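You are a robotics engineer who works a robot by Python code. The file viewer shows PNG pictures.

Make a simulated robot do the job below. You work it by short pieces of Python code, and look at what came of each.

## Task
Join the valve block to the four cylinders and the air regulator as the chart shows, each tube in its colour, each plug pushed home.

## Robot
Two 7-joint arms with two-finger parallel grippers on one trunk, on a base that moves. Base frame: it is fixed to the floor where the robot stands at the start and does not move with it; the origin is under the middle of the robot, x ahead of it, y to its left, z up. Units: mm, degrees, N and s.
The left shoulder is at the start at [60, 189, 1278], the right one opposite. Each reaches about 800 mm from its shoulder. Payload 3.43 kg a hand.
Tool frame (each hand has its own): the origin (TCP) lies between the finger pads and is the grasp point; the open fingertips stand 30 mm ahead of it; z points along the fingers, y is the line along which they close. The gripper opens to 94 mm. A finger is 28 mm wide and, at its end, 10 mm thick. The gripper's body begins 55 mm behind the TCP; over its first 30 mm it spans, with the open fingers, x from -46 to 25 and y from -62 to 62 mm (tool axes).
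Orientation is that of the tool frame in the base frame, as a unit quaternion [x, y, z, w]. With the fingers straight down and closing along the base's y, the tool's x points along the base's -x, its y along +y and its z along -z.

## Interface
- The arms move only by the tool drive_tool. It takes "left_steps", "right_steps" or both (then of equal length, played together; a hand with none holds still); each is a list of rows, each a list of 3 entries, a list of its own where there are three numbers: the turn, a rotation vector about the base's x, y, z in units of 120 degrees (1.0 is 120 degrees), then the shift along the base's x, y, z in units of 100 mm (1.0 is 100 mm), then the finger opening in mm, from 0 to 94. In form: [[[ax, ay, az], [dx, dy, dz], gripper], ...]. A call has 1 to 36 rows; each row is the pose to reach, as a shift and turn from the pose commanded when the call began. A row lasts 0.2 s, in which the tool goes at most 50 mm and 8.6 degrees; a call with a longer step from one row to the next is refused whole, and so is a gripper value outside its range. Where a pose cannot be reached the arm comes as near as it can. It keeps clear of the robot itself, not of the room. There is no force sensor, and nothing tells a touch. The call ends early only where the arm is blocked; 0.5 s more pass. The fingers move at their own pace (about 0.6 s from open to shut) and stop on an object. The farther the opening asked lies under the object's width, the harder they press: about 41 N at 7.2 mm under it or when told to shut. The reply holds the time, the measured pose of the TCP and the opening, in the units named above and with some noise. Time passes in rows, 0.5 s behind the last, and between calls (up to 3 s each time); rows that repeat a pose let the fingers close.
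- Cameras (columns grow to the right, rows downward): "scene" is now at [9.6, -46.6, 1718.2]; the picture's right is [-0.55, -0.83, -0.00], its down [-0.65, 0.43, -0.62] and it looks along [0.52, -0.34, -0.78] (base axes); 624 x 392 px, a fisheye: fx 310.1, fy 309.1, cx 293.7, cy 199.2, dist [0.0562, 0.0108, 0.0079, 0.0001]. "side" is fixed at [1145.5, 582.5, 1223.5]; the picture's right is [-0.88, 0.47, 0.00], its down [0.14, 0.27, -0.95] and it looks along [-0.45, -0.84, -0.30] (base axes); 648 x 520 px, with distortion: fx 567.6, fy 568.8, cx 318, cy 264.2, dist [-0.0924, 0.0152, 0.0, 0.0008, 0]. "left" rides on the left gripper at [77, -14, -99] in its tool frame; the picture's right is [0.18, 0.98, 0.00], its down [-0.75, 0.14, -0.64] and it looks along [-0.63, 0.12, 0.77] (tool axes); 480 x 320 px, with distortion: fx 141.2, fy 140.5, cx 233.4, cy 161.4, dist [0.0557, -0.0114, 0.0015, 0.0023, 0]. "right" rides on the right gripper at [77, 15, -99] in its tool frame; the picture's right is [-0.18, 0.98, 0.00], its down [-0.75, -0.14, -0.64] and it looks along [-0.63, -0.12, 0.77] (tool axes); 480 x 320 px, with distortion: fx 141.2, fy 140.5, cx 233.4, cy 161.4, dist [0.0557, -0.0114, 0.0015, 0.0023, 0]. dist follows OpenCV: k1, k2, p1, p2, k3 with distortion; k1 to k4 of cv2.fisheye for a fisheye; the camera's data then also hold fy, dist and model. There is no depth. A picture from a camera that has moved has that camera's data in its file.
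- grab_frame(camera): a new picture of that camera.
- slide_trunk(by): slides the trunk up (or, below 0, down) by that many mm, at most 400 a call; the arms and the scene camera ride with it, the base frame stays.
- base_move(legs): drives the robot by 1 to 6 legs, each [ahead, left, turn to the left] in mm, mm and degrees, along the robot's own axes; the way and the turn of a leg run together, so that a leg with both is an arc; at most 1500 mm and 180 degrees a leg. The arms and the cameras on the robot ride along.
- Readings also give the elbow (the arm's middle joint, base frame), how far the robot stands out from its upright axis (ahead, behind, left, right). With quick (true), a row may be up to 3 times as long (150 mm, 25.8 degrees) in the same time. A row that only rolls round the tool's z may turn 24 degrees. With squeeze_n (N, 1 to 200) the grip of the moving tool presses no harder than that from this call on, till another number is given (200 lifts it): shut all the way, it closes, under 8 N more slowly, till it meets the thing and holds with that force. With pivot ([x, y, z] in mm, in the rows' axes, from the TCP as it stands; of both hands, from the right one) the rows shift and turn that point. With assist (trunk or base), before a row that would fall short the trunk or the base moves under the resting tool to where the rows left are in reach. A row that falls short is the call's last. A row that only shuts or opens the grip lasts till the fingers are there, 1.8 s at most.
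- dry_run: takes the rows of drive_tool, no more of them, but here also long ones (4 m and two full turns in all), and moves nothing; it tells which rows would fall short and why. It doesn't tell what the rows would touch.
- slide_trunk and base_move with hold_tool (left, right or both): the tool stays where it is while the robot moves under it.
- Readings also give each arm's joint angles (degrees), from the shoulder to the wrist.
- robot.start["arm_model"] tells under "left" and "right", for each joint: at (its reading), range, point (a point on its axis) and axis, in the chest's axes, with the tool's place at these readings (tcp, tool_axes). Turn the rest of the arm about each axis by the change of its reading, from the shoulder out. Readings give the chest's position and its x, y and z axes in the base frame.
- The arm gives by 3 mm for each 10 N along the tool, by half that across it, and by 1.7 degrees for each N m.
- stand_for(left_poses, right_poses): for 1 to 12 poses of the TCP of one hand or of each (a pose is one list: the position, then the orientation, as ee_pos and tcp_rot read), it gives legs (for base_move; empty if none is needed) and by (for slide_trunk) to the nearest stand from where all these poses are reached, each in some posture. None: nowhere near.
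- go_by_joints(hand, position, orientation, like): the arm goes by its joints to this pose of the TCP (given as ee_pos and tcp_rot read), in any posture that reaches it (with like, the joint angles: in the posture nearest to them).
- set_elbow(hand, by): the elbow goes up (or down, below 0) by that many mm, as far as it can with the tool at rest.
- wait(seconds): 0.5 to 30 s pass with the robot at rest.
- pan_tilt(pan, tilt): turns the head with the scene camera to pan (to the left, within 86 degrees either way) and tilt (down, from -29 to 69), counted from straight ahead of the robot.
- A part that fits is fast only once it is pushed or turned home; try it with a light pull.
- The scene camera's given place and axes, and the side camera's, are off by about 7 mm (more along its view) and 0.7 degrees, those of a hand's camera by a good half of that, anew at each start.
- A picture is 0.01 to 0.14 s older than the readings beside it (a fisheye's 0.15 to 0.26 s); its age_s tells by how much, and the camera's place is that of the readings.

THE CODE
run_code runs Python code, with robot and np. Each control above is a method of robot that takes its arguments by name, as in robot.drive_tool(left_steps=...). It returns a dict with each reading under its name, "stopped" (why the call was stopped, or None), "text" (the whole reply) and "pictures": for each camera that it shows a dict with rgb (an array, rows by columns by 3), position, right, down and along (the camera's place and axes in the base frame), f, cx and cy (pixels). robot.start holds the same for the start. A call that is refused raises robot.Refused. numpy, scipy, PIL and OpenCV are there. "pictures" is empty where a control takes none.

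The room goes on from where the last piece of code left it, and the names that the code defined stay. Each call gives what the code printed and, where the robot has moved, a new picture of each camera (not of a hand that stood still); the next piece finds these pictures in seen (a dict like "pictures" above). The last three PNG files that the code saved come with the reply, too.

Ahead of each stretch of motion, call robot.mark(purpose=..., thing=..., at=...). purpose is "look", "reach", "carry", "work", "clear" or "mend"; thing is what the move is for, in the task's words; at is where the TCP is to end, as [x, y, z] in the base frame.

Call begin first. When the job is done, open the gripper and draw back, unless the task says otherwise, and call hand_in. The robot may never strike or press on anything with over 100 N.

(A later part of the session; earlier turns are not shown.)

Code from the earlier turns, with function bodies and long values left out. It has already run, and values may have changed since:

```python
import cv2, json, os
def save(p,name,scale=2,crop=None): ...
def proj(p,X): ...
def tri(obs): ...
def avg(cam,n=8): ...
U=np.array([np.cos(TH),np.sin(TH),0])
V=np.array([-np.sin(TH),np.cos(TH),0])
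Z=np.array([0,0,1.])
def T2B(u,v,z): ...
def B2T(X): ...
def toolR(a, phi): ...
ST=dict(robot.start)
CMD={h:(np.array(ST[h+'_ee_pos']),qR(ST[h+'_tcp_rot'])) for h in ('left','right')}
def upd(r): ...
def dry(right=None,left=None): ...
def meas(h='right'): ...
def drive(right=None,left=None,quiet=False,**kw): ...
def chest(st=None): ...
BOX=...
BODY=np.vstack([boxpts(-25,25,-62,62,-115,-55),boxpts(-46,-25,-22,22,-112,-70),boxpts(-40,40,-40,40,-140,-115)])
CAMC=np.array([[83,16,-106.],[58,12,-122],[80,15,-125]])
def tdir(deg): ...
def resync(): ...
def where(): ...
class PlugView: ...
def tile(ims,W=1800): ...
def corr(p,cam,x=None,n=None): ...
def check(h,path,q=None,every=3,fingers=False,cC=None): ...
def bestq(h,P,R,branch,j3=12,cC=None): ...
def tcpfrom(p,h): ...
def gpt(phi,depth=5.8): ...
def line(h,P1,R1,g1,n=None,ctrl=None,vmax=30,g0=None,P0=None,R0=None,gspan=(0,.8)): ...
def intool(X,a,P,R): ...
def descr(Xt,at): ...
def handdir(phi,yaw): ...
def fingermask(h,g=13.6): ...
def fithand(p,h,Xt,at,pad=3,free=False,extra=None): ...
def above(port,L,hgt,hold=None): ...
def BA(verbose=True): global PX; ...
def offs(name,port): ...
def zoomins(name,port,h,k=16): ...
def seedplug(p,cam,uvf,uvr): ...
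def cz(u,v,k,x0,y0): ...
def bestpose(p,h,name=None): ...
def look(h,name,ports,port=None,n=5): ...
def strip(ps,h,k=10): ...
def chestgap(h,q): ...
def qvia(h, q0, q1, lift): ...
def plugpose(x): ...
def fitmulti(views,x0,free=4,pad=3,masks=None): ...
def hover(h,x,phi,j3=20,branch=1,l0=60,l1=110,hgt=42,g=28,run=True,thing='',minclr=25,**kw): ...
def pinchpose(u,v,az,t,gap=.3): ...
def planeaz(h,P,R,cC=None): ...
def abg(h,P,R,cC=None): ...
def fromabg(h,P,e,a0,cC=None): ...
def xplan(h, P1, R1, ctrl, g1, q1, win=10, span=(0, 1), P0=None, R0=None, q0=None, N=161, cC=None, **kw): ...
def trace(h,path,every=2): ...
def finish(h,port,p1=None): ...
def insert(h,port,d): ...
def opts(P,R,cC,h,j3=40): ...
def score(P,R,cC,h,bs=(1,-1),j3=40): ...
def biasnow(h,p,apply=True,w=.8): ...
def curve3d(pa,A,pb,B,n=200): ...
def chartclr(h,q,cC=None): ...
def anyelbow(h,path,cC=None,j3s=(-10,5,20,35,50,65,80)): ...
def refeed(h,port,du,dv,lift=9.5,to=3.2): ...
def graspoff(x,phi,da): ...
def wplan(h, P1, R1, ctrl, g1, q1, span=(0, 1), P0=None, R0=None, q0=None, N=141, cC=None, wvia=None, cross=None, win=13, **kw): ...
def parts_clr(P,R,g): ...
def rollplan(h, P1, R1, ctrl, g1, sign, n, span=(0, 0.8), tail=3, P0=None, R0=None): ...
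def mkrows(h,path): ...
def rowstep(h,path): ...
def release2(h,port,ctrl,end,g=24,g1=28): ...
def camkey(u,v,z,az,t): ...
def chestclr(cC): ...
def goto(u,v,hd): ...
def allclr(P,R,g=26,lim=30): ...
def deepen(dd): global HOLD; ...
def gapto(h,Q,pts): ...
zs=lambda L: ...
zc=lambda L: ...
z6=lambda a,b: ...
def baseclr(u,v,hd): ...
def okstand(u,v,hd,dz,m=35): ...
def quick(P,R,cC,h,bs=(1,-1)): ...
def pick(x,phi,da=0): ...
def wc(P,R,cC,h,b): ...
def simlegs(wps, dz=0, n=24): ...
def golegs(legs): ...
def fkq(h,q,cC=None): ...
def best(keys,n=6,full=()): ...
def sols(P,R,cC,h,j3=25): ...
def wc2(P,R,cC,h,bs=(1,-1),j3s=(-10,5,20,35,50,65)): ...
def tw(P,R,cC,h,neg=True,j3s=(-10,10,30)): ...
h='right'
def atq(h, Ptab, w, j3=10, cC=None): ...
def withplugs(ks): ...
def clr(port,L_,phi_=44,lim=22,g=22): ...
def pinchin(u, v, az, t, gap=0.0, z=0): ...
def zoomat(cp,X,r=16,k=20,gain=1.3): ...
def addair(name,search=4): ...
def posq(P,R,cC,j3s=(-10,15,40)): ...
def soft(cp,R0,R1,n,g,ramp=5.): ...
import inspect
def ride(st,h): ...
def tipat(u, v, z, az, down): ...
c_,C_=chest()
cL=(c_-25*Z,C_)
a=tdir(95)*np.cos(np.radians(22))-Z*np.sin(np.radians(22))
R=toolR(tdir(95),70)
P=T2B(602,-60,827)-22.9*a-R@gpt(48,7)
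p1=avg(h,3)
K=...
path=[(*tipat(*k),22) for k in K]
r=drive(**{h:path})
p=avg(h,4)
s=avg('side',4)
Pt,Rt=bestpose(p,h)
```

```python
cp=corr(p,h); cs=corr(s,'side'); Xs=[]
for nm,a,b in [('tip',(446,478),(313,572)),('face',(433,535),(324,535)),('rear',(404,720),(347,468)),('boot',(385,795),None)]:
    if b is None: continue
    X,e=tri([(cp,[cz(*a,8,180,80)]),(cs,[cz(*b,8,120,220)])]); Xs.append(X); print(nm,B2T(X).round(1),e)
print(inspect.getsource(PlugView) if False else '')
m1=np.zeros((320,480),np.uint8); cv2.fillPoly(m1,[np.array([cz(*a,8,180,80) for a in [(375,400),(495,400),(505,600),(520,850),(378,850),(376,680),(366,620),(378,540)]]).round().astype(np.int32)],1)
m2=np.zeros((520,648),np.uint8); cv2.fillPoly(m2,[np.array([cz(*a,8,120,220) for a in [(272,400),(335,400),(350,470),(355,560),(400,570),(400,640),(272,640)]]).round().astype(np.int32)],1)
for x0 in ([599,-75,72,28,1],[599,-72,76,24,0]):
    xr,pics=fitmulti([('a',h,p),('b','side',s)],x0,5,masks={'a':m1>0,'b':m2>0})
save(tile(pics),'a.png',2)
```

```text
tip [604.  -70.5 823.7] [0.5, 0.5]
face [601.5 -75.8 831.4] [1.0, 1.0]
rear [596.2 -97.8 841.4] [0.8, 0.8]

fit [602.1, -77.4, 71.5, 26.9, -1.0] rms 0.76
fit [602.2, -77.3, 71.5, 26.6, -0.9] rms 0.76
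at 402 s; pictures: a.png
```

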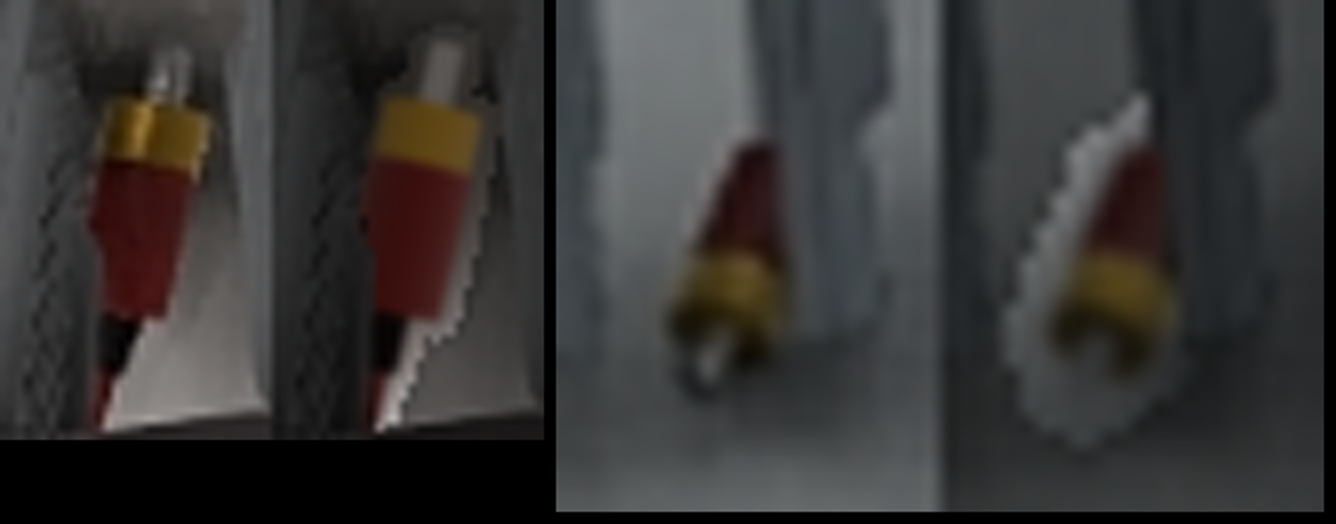

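```python
BODY0=BODY.copy(); BODY=BODY0*[1,52/62,1]; BOX['knob']=(501,533.5,-177,-145,870,922); BOX['knobfoot']=(497,537,-181,-141,870,896)
def tilted(face,az,pitch,phi,depth=7.5,back=None):
    if back is None: back=27.4*np.sin(np.radians(phi))+2.6+(depth-5.8)*0
    a=tdir(az)*np.cos(np.radians(pitch))-Z*np.sin(np.radians(pitch)); R=toolR(tdir(az),pitch+phi)
    return T2B(*face)-back*a-R@gpt(phi,depth),R
Pg,Rg=tilted((599.3,-76.3,827),88,27,46); print(B2T(Pg+30*Rg[:,2]),allclr(Pg,Rg,24,25))
path=line(h,Pg,Rg,24,n=3); Q=check(h,path,None,1,True)
robot.mark(purpose='reach',thing='far red plug, for P',at=Pg.round(0).tolist())
r=drive(**{h:path}); p=avg(h,4); s=avg('side',4); Pt,Rt=bestpose(p,h); print('tip',B2T(Pt+30*Rt[:,2]))
save(p,'a.png',8,(180,80,300,200)); save(s,'b.png',8,(120,220,240,320))
```

```text
[598.9 -86.5 834.5] {'table': np.float64(10.4), 'air': np.float64(17.2), 'knob': np.float64(14.2), 'plugAIR': np.float64(19.0), 'knobfoot': np.float64(16.8)}
0 [602. -79. 860.] [ 21 104 -16  55  20  44  55] e 0.000 clr 8 table
1 [600. -90. 862.] [ 23 104 -16  55  23  44  55] e 0.000 clr 9 table
2 [599. -95. 863.] [ 24 104 -16  56  24  44  55] e 0.000 clr 10 table
rows 3 min clr 8 table at 0 max e 0.000 max dq [2. 0. 0. 1. 2. 0. 0.] steps 11.0 3.8
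right T [597.2 -96.3 862.5] err(uvz) [-1.49, -1.08, -0.64] ang 0.15 w 23.6 q [23.9, 102.6, -15.3, 57.1, 24.0, 43.3, 54.7] chest z 1320.0
tip [597.8 -86.  832.9]
at 403 s; pictures: scene, right, side, a.png, b.png
```

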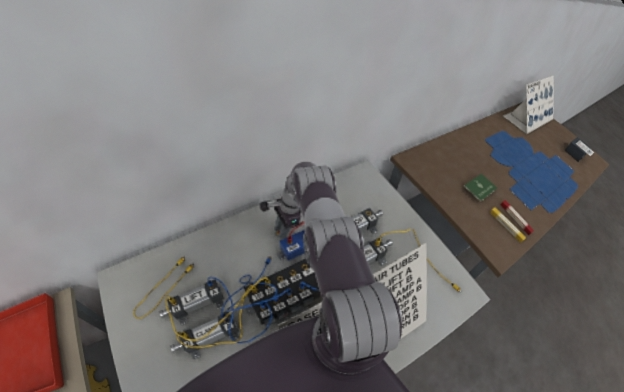

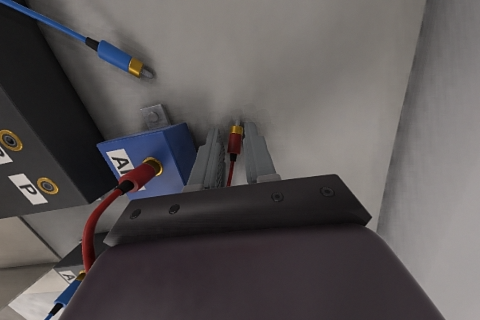

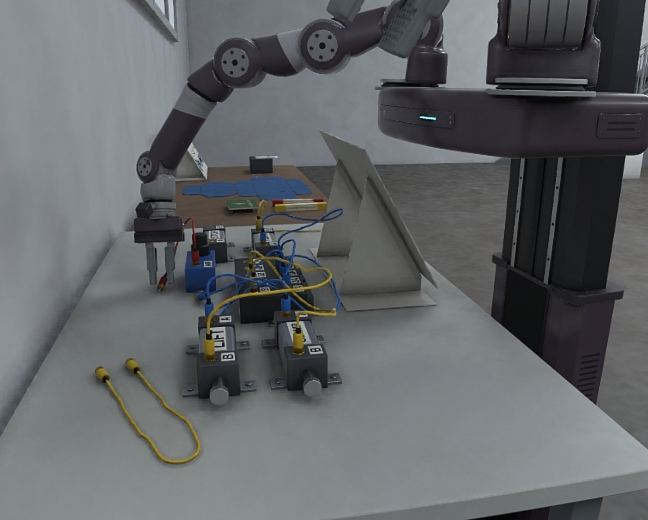

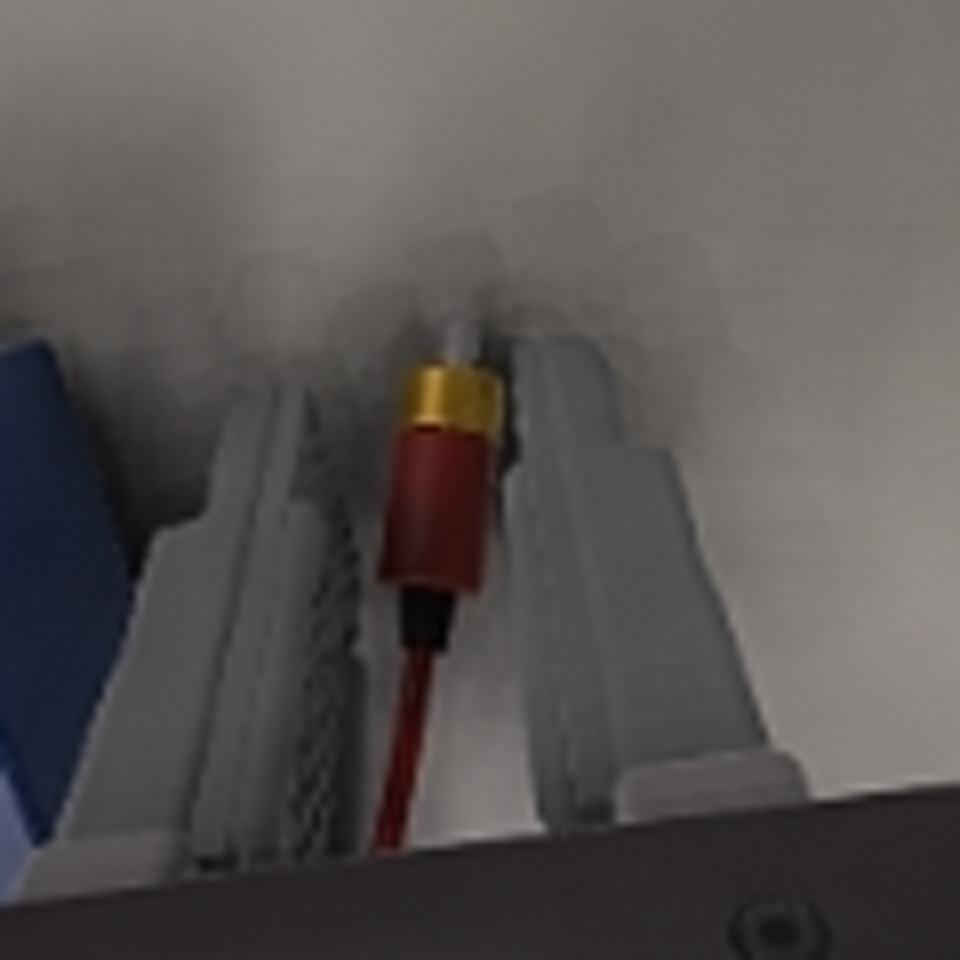

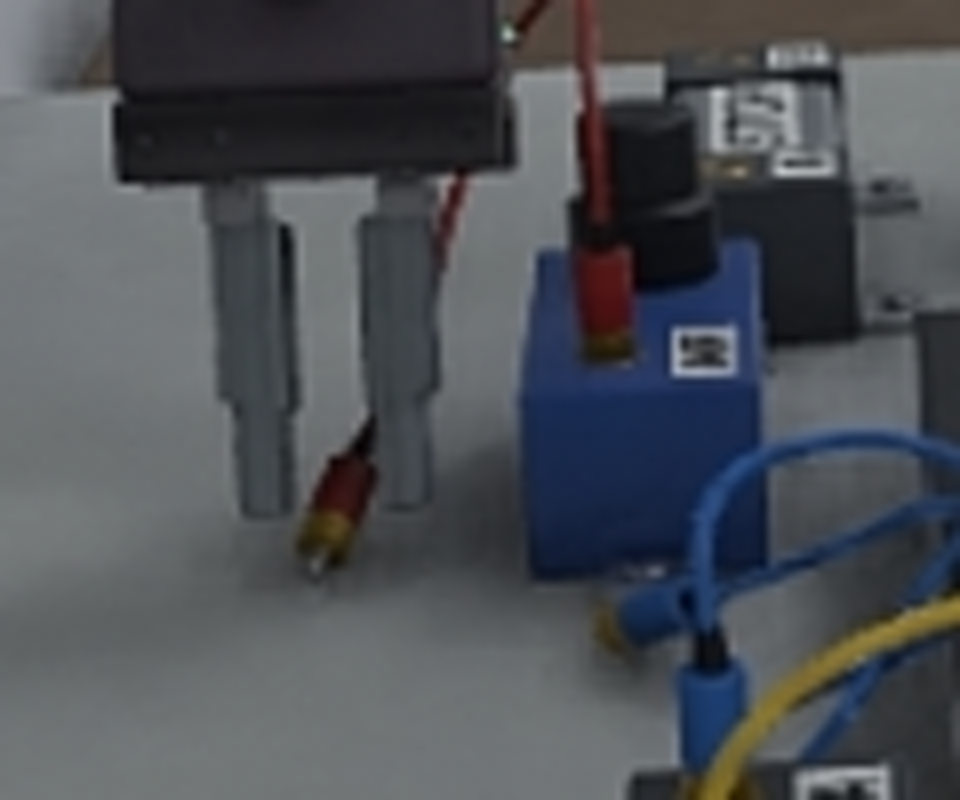

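```python
m1=np.zeros((320,480),np.uint8); cv2.fillPoly(m1,[np.array([cz(*a,8,180,80) for a in [(345,250),(505,250),(505,600),(520,850),(370,850),(366,620),(345,480)]]).round().astype(np.int32)],1)
m2=np.zeros((520,648),np.uint8); cv2.fillPoly(m2,[np.array([cz(*a,8,120,220) for a in [(305,400),(368,400),(378,470),(380,520),(400,530),(400,640),(262,640),(262,530),(300,525)]]).round().astype(np.int32)],1)
xr2,pics=fitmulti([('a',h,p),('b','side',s)],xr,5,masks={'a':m1>0,'b':m2>0})
xr3,_=fitmulti([('a',h,p),('b','side',s)],np.r_[xr[:4],0.3],4,masks={'a':m1>0,'b':m2>0})
for xx in (xr2,xr3):
    X,a=plugpose(xx); Xt,at=intool(X,a,Pt,Rt); print(descr(Xt,at))
save(tile(pics),'a.png',2)
```

```text
fit [602.4, -77.0, 71.4, 28.7, -1.6] rms 0.81
fit [602.4, -76.2, 72.0, 25.4, 0.3] rms 0.82
face [6.5, 4.29, 39.99] phi 43.4 yaw 14.5 depth 7.8 foot s -21.5 front corner s -3.3
face [7.82, 4.29, 38.45] phi 46.8 yaw 14.5 depth 8.6 foot s -21.9 front corner s -2.5
at 403 s; pictures: a.png
```

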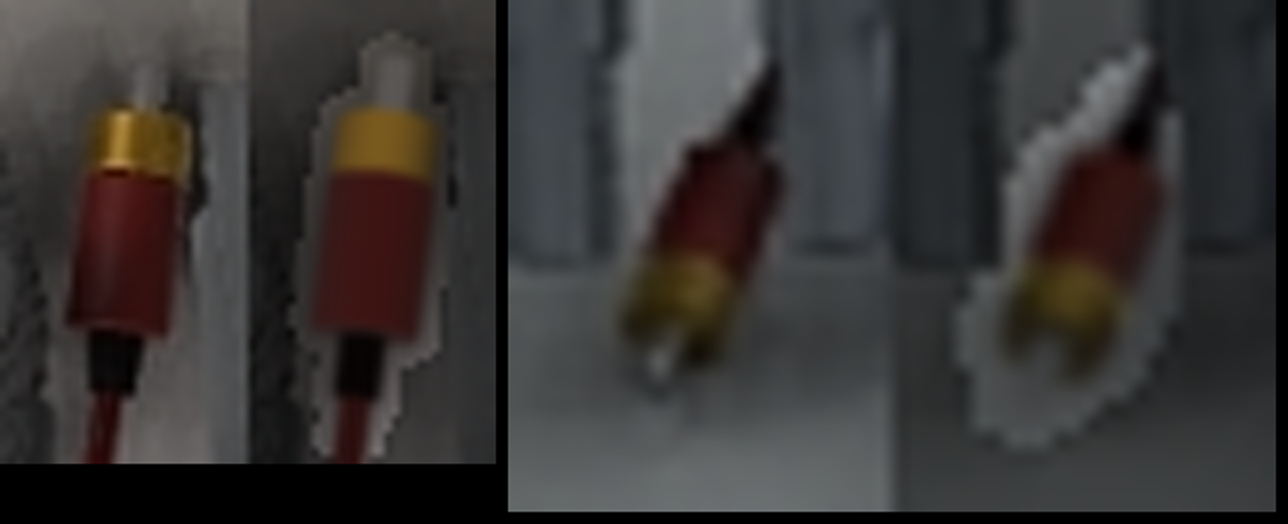

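```python
Pc,Rc=CMD[h]
r=drive(**{h:[(Pc+.8*Rc[:,1],Rc,0)]}); p=avg(h,5); s=avg('side',4); Pt,Rt=bestpose(p,h)
at=handdir(45.3,0); Xf,_,pic=fithand(p,h,np.array([7.3,0,39.1]),at); Xf2,a2,pic2=fithand(p,h,np.array([7.3,0,39.1]),at,free=True)
save(tile([pic,pic2]),'a.png',1); save(s,'b.png',12,(135,255,195,305))
```

```text
right T [597.9 -94.6 863. ] err(uvz) [-1.55, 0.64, -0.14] ang 0.30 w 11.8 q [23.8, 102.8, -15.4, 56.4, 23.7, 43.7, 55.0] chest z 1320.1
in hand face [6.95, -0.51, 38.75] phi 45.3 yaw 0.0 depth 8.3 foot s -20.8 front corner s -1.4 x [-0.49, -0.51] e 5.4
in hand face [5.13, -0.89, 41.94] phi 44.0 yaw 0.0 depth 5.2 foot s -21.7 front corner s -2.6 x [0.46, -0.89, 3.54, -1.26] e 5.4
at 404 s; pictures: scene, right, side, a.png, b.png
```

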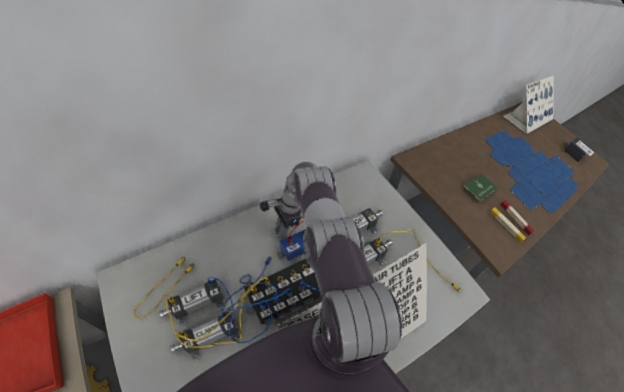

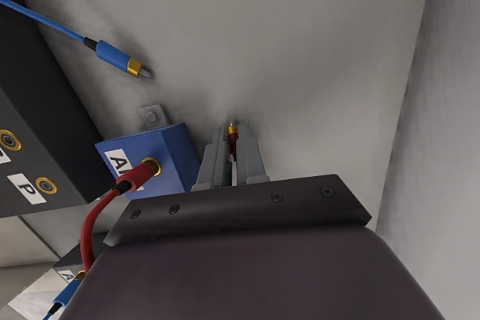

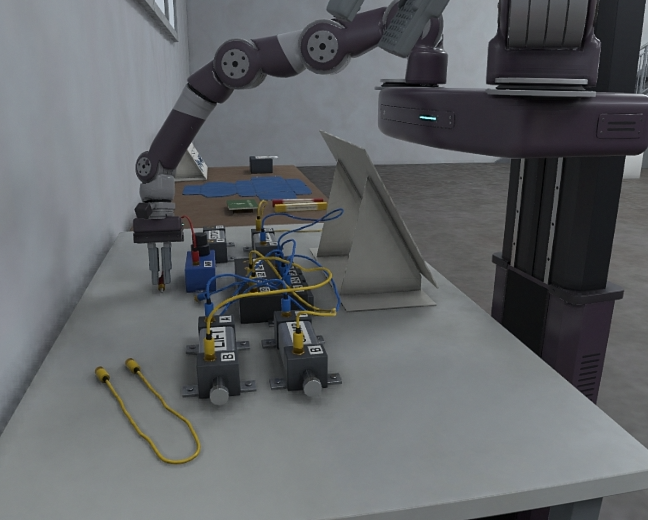

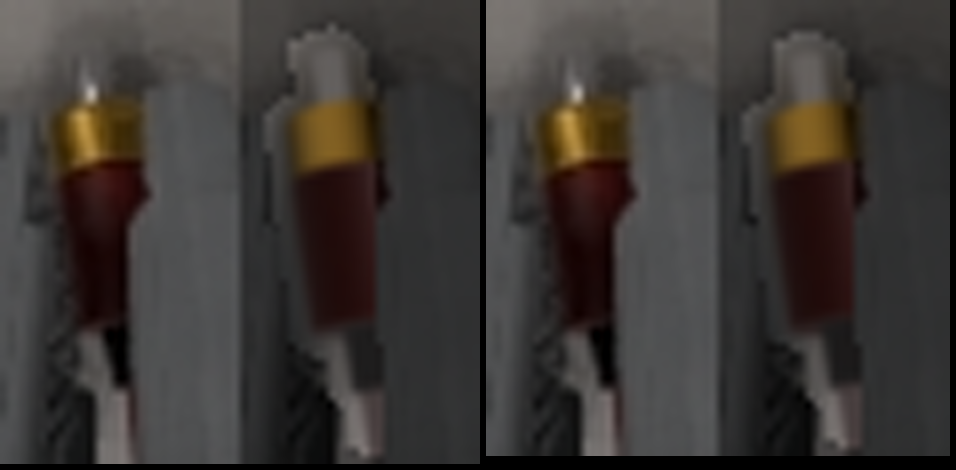

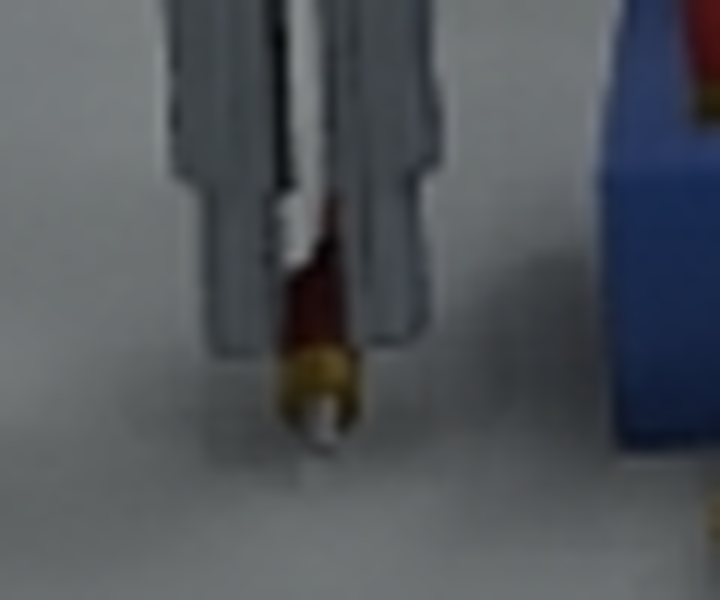

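```python
m2=np.zeros((520,648),np.uint8); cv2.fillPoly(m2,[np.array([cz(*a,12,135,255) for a in [(285,200),(335,200),(345,350),(420,365),(420,520),(220,520),(220,372),(283,365)]]).round().astype(np.int32)],1)
M=fingermask(h)
for x0 in ([598,-76,88,26,0],[598,-77,88,29,-1]):
    xr4,pics=fitmulti([('a',h,p),('b','side',s)],x0,5,masks={'a':M,'b':m2>0})
    X,a=plugpose(xr4); Xt,at_=intool(X,a,Pt,Rt); print(descr(Xt,at_))
save(tile(pics),'a.png',2); print(ST['right_gripper_width'],[robot.grab_frame(camera='right').get('right_gripper_width') for _ in range(3)])
```

```text
fit [599.1, -76.3, 88.1, 29.0, -0.9] rms 1.00
face [6.13, -0.12, 40.77] phi 44.0 yaw 0.1 depth 6.8 foot s -21.5 front corner s -2.5
fit [599.0, -76.4, 88.1, 29.5, -1.1] rms 1.00
face [5.97, -0.13, 40.92] phi 43.5 yaw 0.0 depth 6.7 foot s -21.5 front corner s -2.6
11.8 [None, None, None]
at 404 s; pictures: a.png
```

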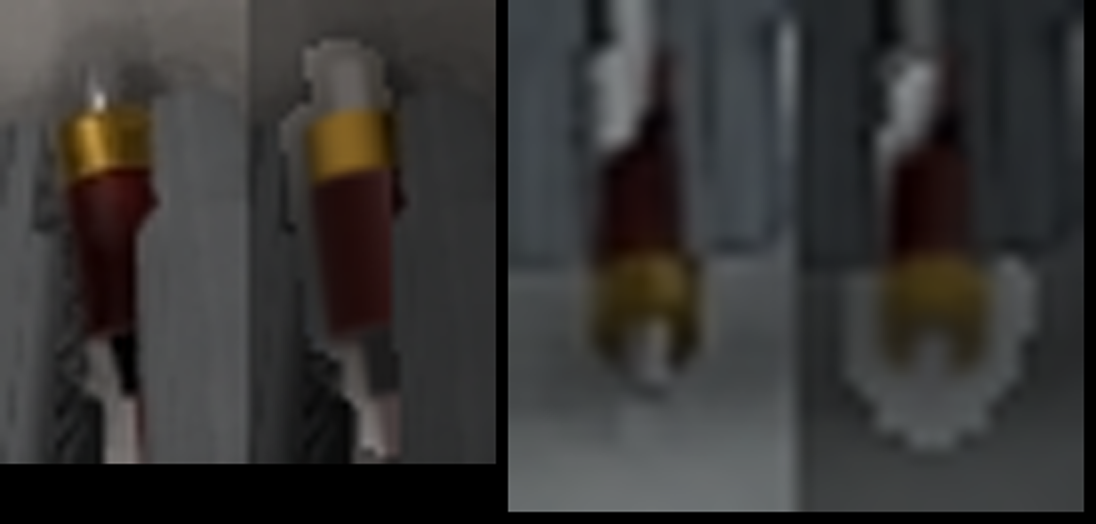

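```python
p=avg(h,10); s=avg('side',10); Pt,Rt=bestpose(p,h); Pcam,Rcm=tcpfrom(p,h); Pm,Rm=meas(h)
print(B2T(Pt).round(2),B2T(Pcam).round(2),B2T(Pm).round(2),B2T(CMD[h][0]).round(2))
cs=corr(s,'side'); k=20; x0,y0=148,266
im=np.clip(cv2.resize(s['rgb'][y0:y0+32,x0:x0+28],None,fx=k,fy=k,interpolation=cv2.INTER_CUBIC)*1.8,0,255).astype(np.uint8); im2=im.copy()
def pl(im,X,col,closed=False): cv2.polylines(im,[(((proj(cs,X)-[x0,y0]+.5)*k-.5)).round().astype(np.int32)],closed,col,1)
for sg in (1,-1):
    for xx in (13.7,-13.7): pl(im2,Pt+np.array([[xx,sg*6,0],[xx,sg*6,30],[xx,sg*16,30],[xx,sg*16,0]])@Rt.T,(0,255,0) if xx>0 else (0,120,255))
for (Xt,ph),col in ((([6.1,0,40.8],44),(255,0,0)),(([6.95,0,38.75],45.3),(255,255,0))):
    a=handdir(ph,0); n=np.array([-a[2],0,a[0]]); th=np.linspace(0,6.283,30)[:,None]
    pl(im2,Pt+(np.array(Xt)+7*np.cos(th)*n+7*np.sin(th)*[0,1,0])@Rt.T,col,True)
save(tile([im,im2]),'a.png',1)
xr4,pics=fitmulti([('a',h,p),('b','side',s)],[599,-76.3,88,28,-.5],4,masks={'a':M,'b':m2>0}); X,a=plugpose(xr4); print(descr(*intool(X,a,Pt,Rt))); print(descr(*intool(X,a,Pcam,Rcm)))
```

```text
[598.7 -94.  863.1] [599.1 -93.7 863.1] [597.9 -94.6 863. ] [599.4 -95.3 863.1]
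fit [599.1, -76.1, 88.1, 28.3, -0.5] rms 1.00
face [6.42, -0.14, 40.39] phi 44.8 yaw 0.0 depth 7.0 foot s -21.5 front corner s -2.2
face [6.06, -0.58, 40.33] phi 44.7 yaw -0.0 depth 6.8 foot s -21.2 front corner s -2.0
at 404 s; pictures: a.png
```

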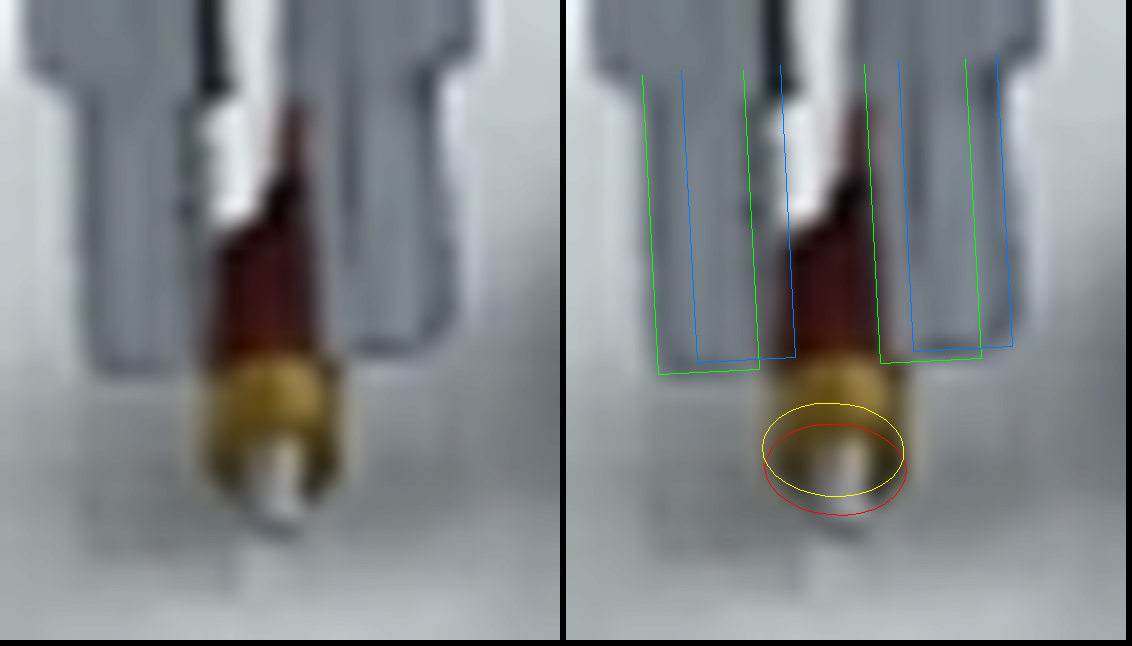

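```python
at=handdir(44.6,0); Xf,_,pic=fithand(p,h,np.array([6.3,0,40.4]),at); HOLD=(Xf*[1,0,1],at)
biasnow(h,p)
for L in (45,52,60): print(L,clr('P',L,44.6,30),sols(*above('P',L,3),chest(),h,-10))
P2,R2=above('P',54,20); q2=bestq(h,P2,R2,-1,-5); print(q2.round(0),B2T(P2))
path=wplan(h,P2,R2,[(600,-85,935),(575,-20,985),(450,-45,1000)],0,q2,span=(.06,.9),wvia=[(-12,55,30,35),(-10,80,15,20),(-10,95,-17,10)],wmax=7.6)
Q=check(h,path,None,2,True); print(dry(**{h:path})['text'][:200], min(chestgap(h,q) for q in Q),rowstep(h,path))
for P,R,g in path[::2]:
    a=R@HOLD[1]; print(B2T(P+R@HOLD[0]).round(0),np.round([a@U,a@V,a[2]],2),'cam',B2T(P+R@CAMC[0]).round(0))
```

```text
in hand face [6.1, -0.67, 40.19] phi 44.6 yaw 0.0 depth 6.9 foot s -21.2 front corner s -1.9 x [-0.29, -0.67] e 5.4
bias cam [-0.31, 1.56, -0.04] meas [-1.55, 0.64, -0.14] ang 0.17 0.30
45 {'table': 28, 'air': 15, 'plugAIR': 12} [2, 93, -12, 85, 146, -56, -12] tw 134 c26plugAIR g167
52 {'table': 28, 'air': 16, 'plug2B': 22, 'plugAIR': 22} [0, 92, -12, 89, -40, 53, 170] tw 129 c34plugAIR g167 | [0, 92, -12, 89, 140, -53, -10] tw 129 c34plugAIR g167
60 {'table': 28, 'air': 18, 'plug2B': 18} [-2, 83, 4, 85, -47, 50, 172] tw 124 c37plug2B g167 | [-2, 91, -12, 94, 133, -49, -8] tw 125 c37plug2B g165
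[ -1.  84.  -4.  89. 138. -52. -10.] [436.6 -68.8 922.9]
0 [599. -92. 877.] [ 23 100 -15  59  24  44  55] e 0.000 clr 19 knob
2 [589. -75. 921.] [ 25  88 -13  79  44  35  42] e 0.000 clr 35 plugAIR
4 [566. -58. 951.] [22 75 -9 99 73 21 24] e 0.000 clr 37 plugAIR
6 [547. -51. 963.] [ 15  69  -7 107  85   5  17] e 0.000 clr 34 plugAIR
8 [533. -48. 968.] [  8  70 -12 112  91  -9  12] e 0.000 clr 37 plugAIR
10 [513. -47. 972.] [  1  71 -12 112 100 -23   7] e 0.000 clr 45 plugAIR
12 [489. -48. 971.] [ -4  75 -12 109 114 -37   0] e 0.000 clr 46 plugAIR
14 [463. -53. 962.] [ -5  80 -12 102 129 -47  -6] e 0.000 clr 57 plugAIR
16 [440. -65. 936.] [ -1  86 -12  95 139 -52 -10] e 0.000 clr 34 valve
17 [437. -69. 923.] [ -1  89 -12  93 139 -52 -10] e 0.000 clr 22 valve
rows 18 min clr 19 knob at 0 max e 0.000 max dq [ 4.  7.  5. 11. 15.  8.  9.] steps 24.9 7.0
every row is in reach 159.18696491593516 7.271659279907285
[599. -74. 840.] [ 0.   0.9 -0.5] cam [ 617.  -44. 1002.]
[595. -54. 887.] [ 0.2  0.9 -0.4] cam [ 604.  -43. 1052.]
[577. -41. 916.] [ 0.4  0.8 -0.4] cam [ 583.  -21. 1081.]
[557. -43. 925.] [ 0.4  0.7 -0.6] cam [ 569.   14. 1080.]
[541. -49. 928.] [ 0.3  0.5 -0.8] cam [ 557.   43. 1065.]
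[519. -57. 933.] [ 0.2  0.4 -0.9] cam [ 542.   65. 1043.]
[489. -66. 934.] [ 0.2  0.1 -1. ] cam [ 533.   73. 1015.]
[456. -74. 928.] [ 0.1  0.  -1. ] cam [533.  60. 987.]
[427. -84. 903.] [ 0.  0. -1.] cam [530.  35. 954.]
at 404 s; pictures: scene, side
```

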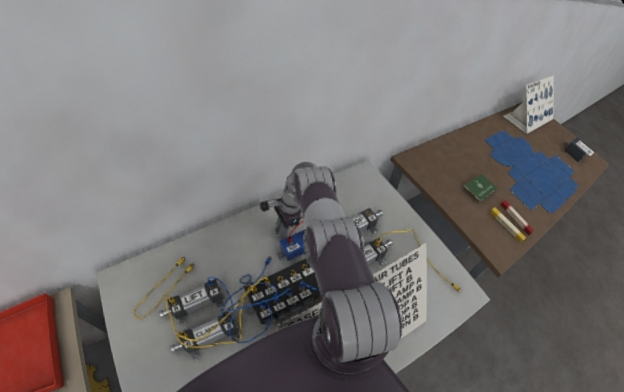

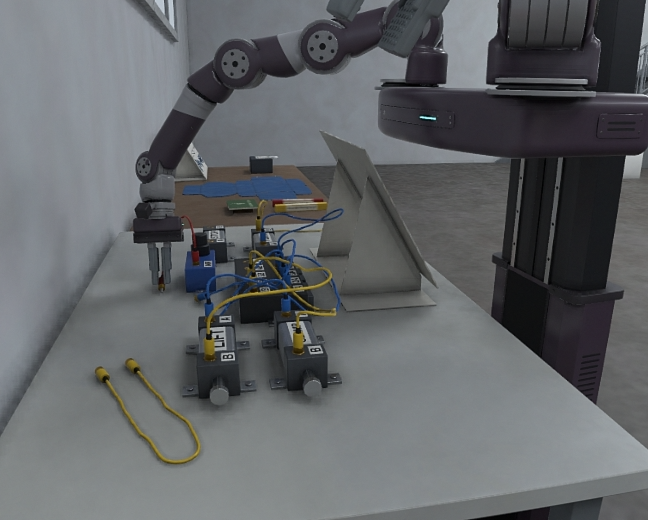

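```python
path=wplan(h,P2,R2,[(602,-85,945),(575,-20,1005),(450,-45,1010)],0,q2,span=(.06,.9),wvia=[(-12,55,30,35),(-10,80,15,20),(-10,95,-17,10)],wmax=7.6)
assert dry(**{h:path})['text'].startswith('every')
robot.mark(purpose='carry',thing='red plug to P',at=P2.round(0).tolist())
r=drive(**{h:path})
p,sdx,pics=look(h,'R23',['4B','P']); BA(False); d=offs('R23','P')
Xf,_,pic=fithand(p,h,HOLD[0],HOLD[1])
save(p,'a.png',3); save(sdx,'b.png',6,(150,170,330,320)); save(zoomins('R23','P',h),'c.png',1)
```

```text
right T [437.1 -69.1 921.7] err(uvz) [0.49, -0.29, -1.24] ang 0.49 w 11.9 q [-0.5, 87.1, -9.3, 91.8, 138.7, -52.2, -10.0] chest z 1319.6
R23 4B [422.1 -44.7] amp 92 rel 0.11; R23 P [422.  -88.6] amp 71 rel 0.12; 
R23 pin-port (u,v) [-0.58, -0.43] face height 19.10 tilt [-0.36, -0.0] VN [0.05, -0.29, -0.24, 0.02, 0.0, 0.01]
in hand face [6.29, -0.1, 40.39] phi 44.6 yaw 0.0 depth 6.9 foot s -21.4 front corner s -2.2 x [0.27, -0.1] e 6.0
at 408 s; pictures: scene, right, side, a.png, b.png, c.png
```

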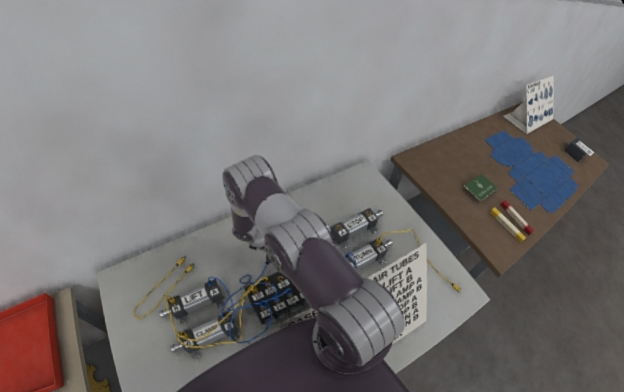

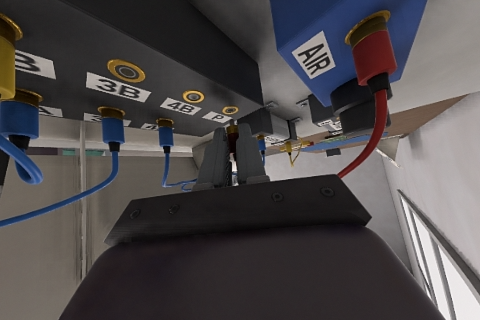

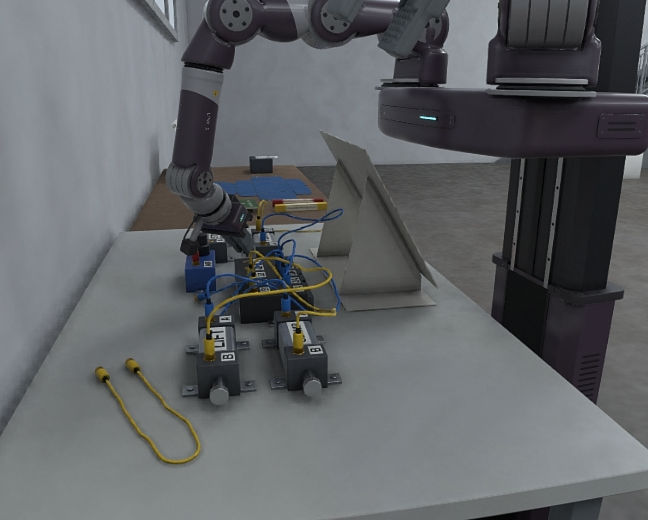

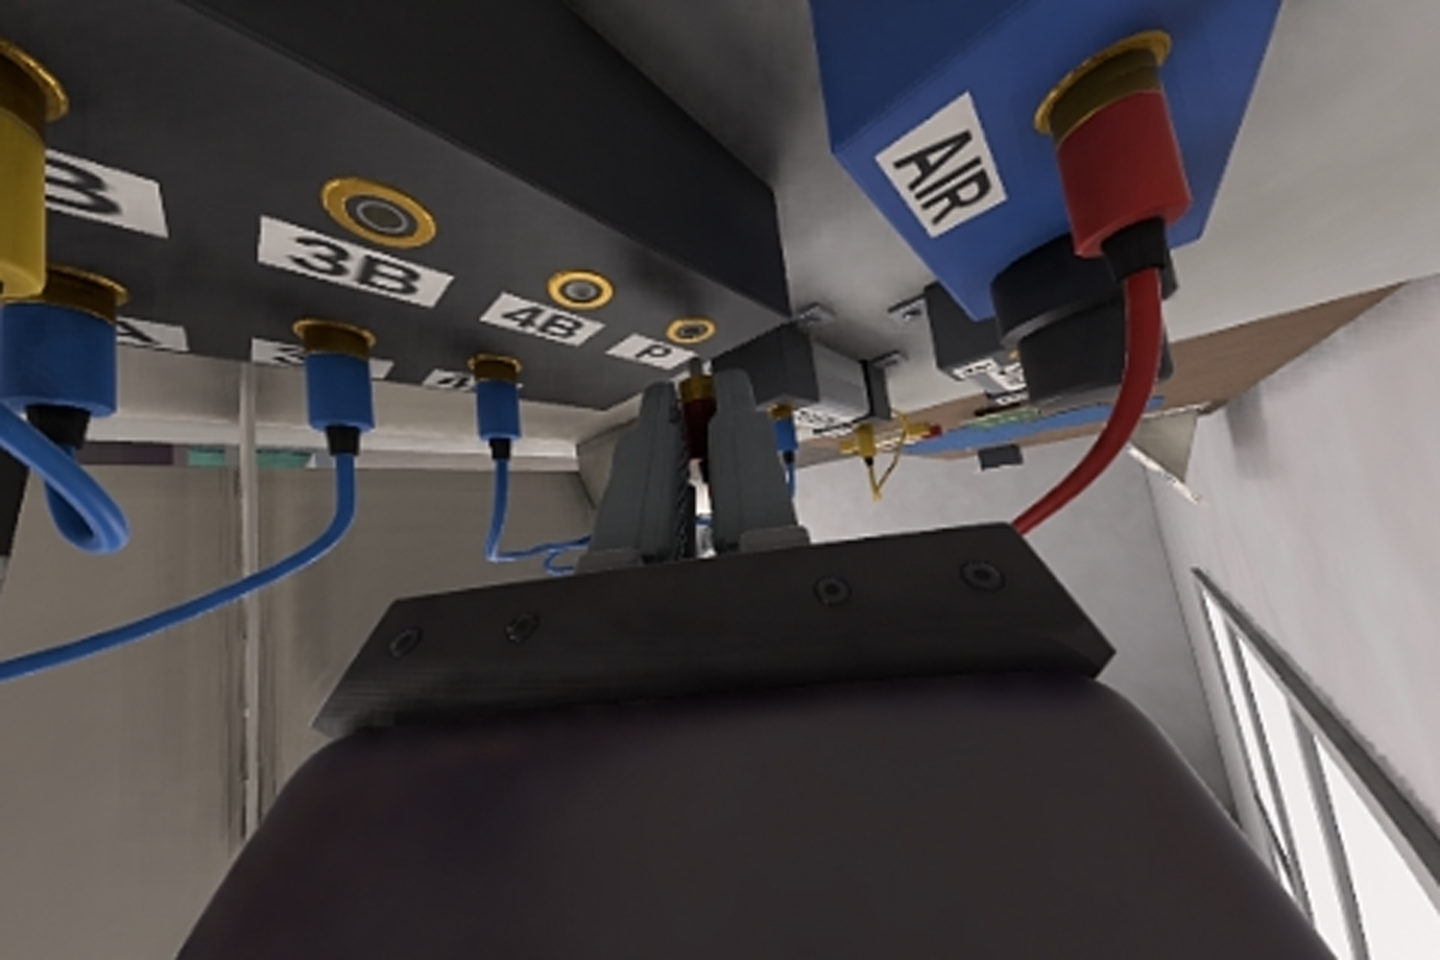

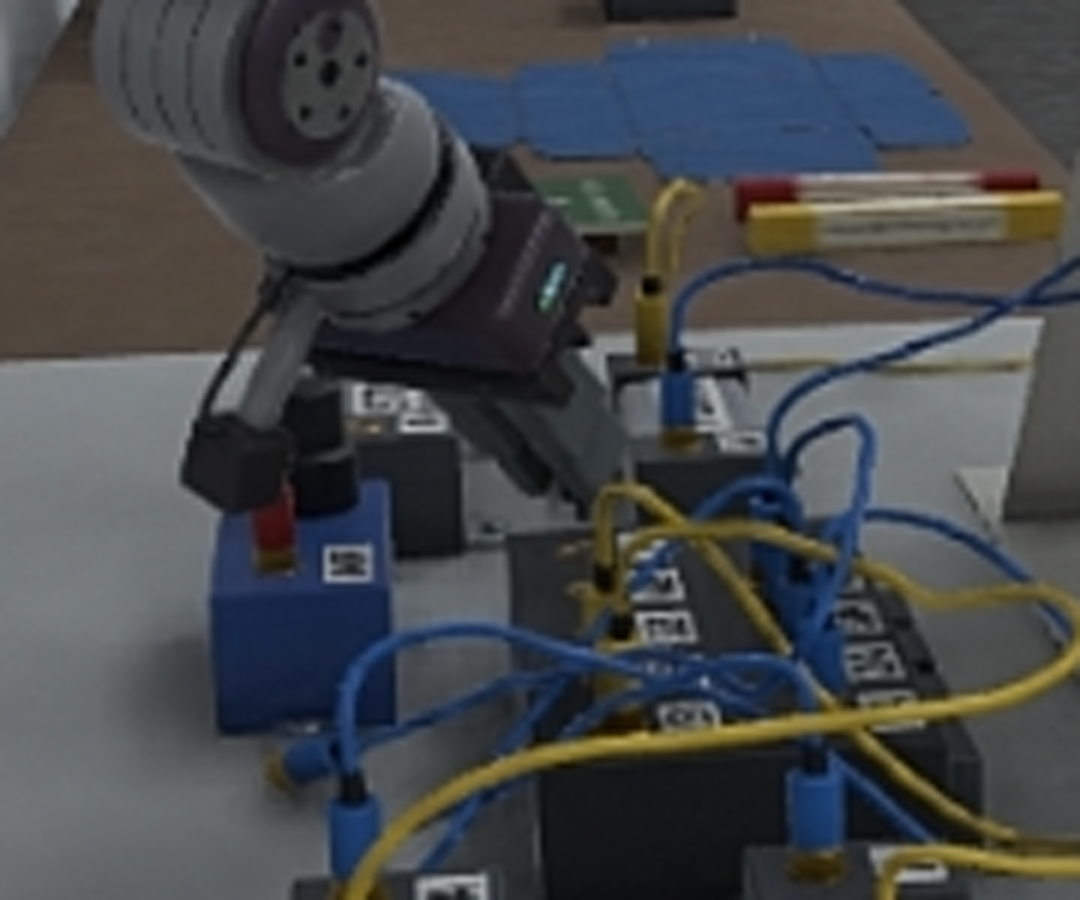

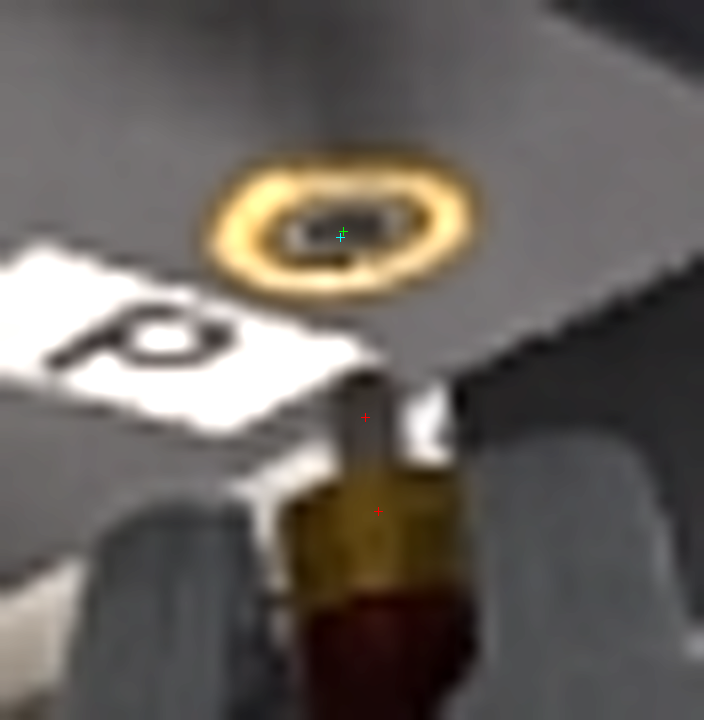

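```python
ok,ps=insert(h,'P',d); print(ok); save(strip(ps,h),'a.png',1)
```

```text
right T [438.3 -68.5 907. ] err(uvz) [1.21, 0.06, 0.84] ang 0.80 w 11.9 q [-0.9, 90.0, -9.2, 88.5, 138.7, -52.9, -9.9] chest z 1320.5
   face h 4.44 (cmd 3.20) lag 1.24 lateral [0.5, 0.06]
right T [437.1 -68.4 903.9] err(uvz) [0.04, 0.12, 7.44] ang 1.40 w 11.9 q [-1.0, 91.5, -9.2, 86.6, 138.9, -53.9, -10.1] chest z 1320.5
   face h 0.62 (cmd -6.50) lag 7.12 lateral [0.52, -0.23]
right T [437.8 -69.7 902.9] err(uvz) [0.77, -1.23, -2.96] ang 0.47 w 11.9 q [-0.6, 90.0, -8.8, 88.5, 138.6, -52.0, -9.9] chest z 1319.9
   face h -0.02 (cmd 2.90) lag -2.92 lateral [-0.15, -0.41]
   shift press->pull px [-0.14000000059604645, -0.8600000143051147]
True
at 411 s; pictures: scene, right, side, a.png
```

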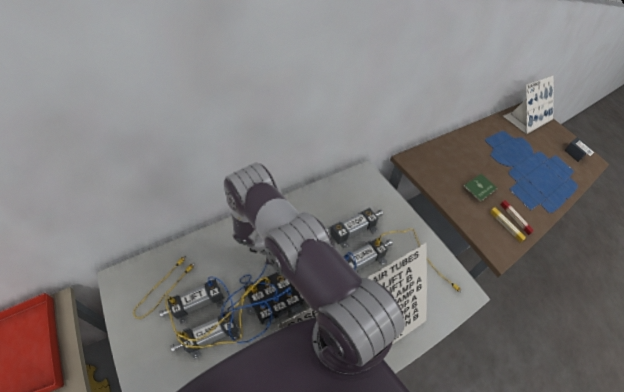

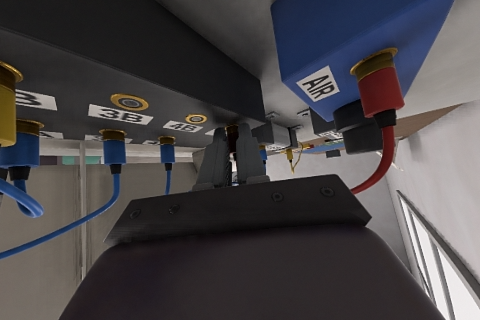

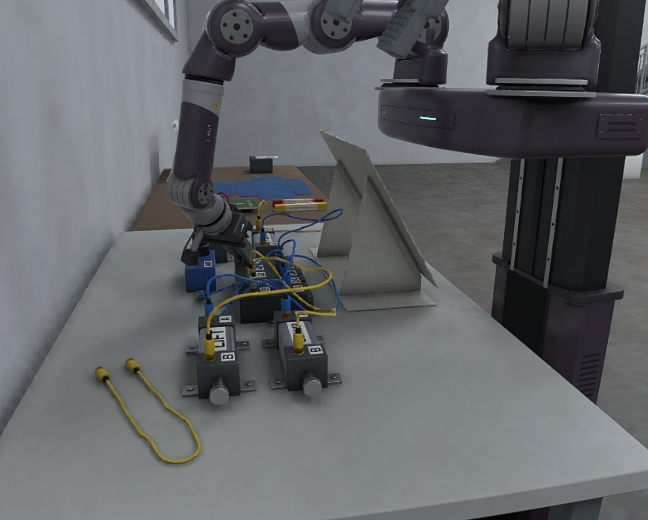

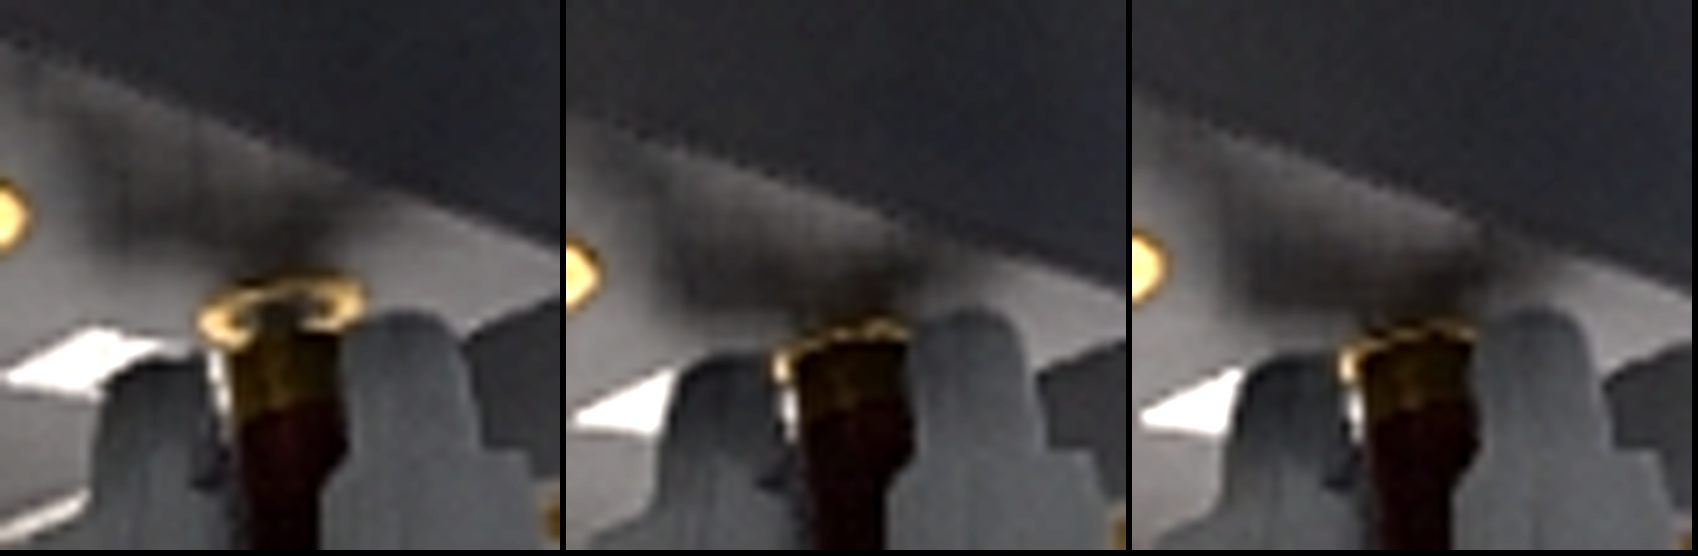

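```python
xb=seedplug(p1,h,cz(215,330,6,160,60),cz(20,290,6,160,60)); print(xb)
s=avg('side',8); sc=avg('scene',8)
xb,pics=fitmulti([('a',h,p1),('b','side',s)],np.r_[xb,8,0],4); save(tile(pics),'a.png',2)
save(s,'b.png',8,(185,230,345,350)); save(sc,'c.png',8,(150,245,310,365))
```

```text
[529.9  -8.2 -24.6]
fit [527.9, -8.5, -37.3, 17.5, 0.0] rms 0.87
at 411 s; pictures: b.png, c.png
```

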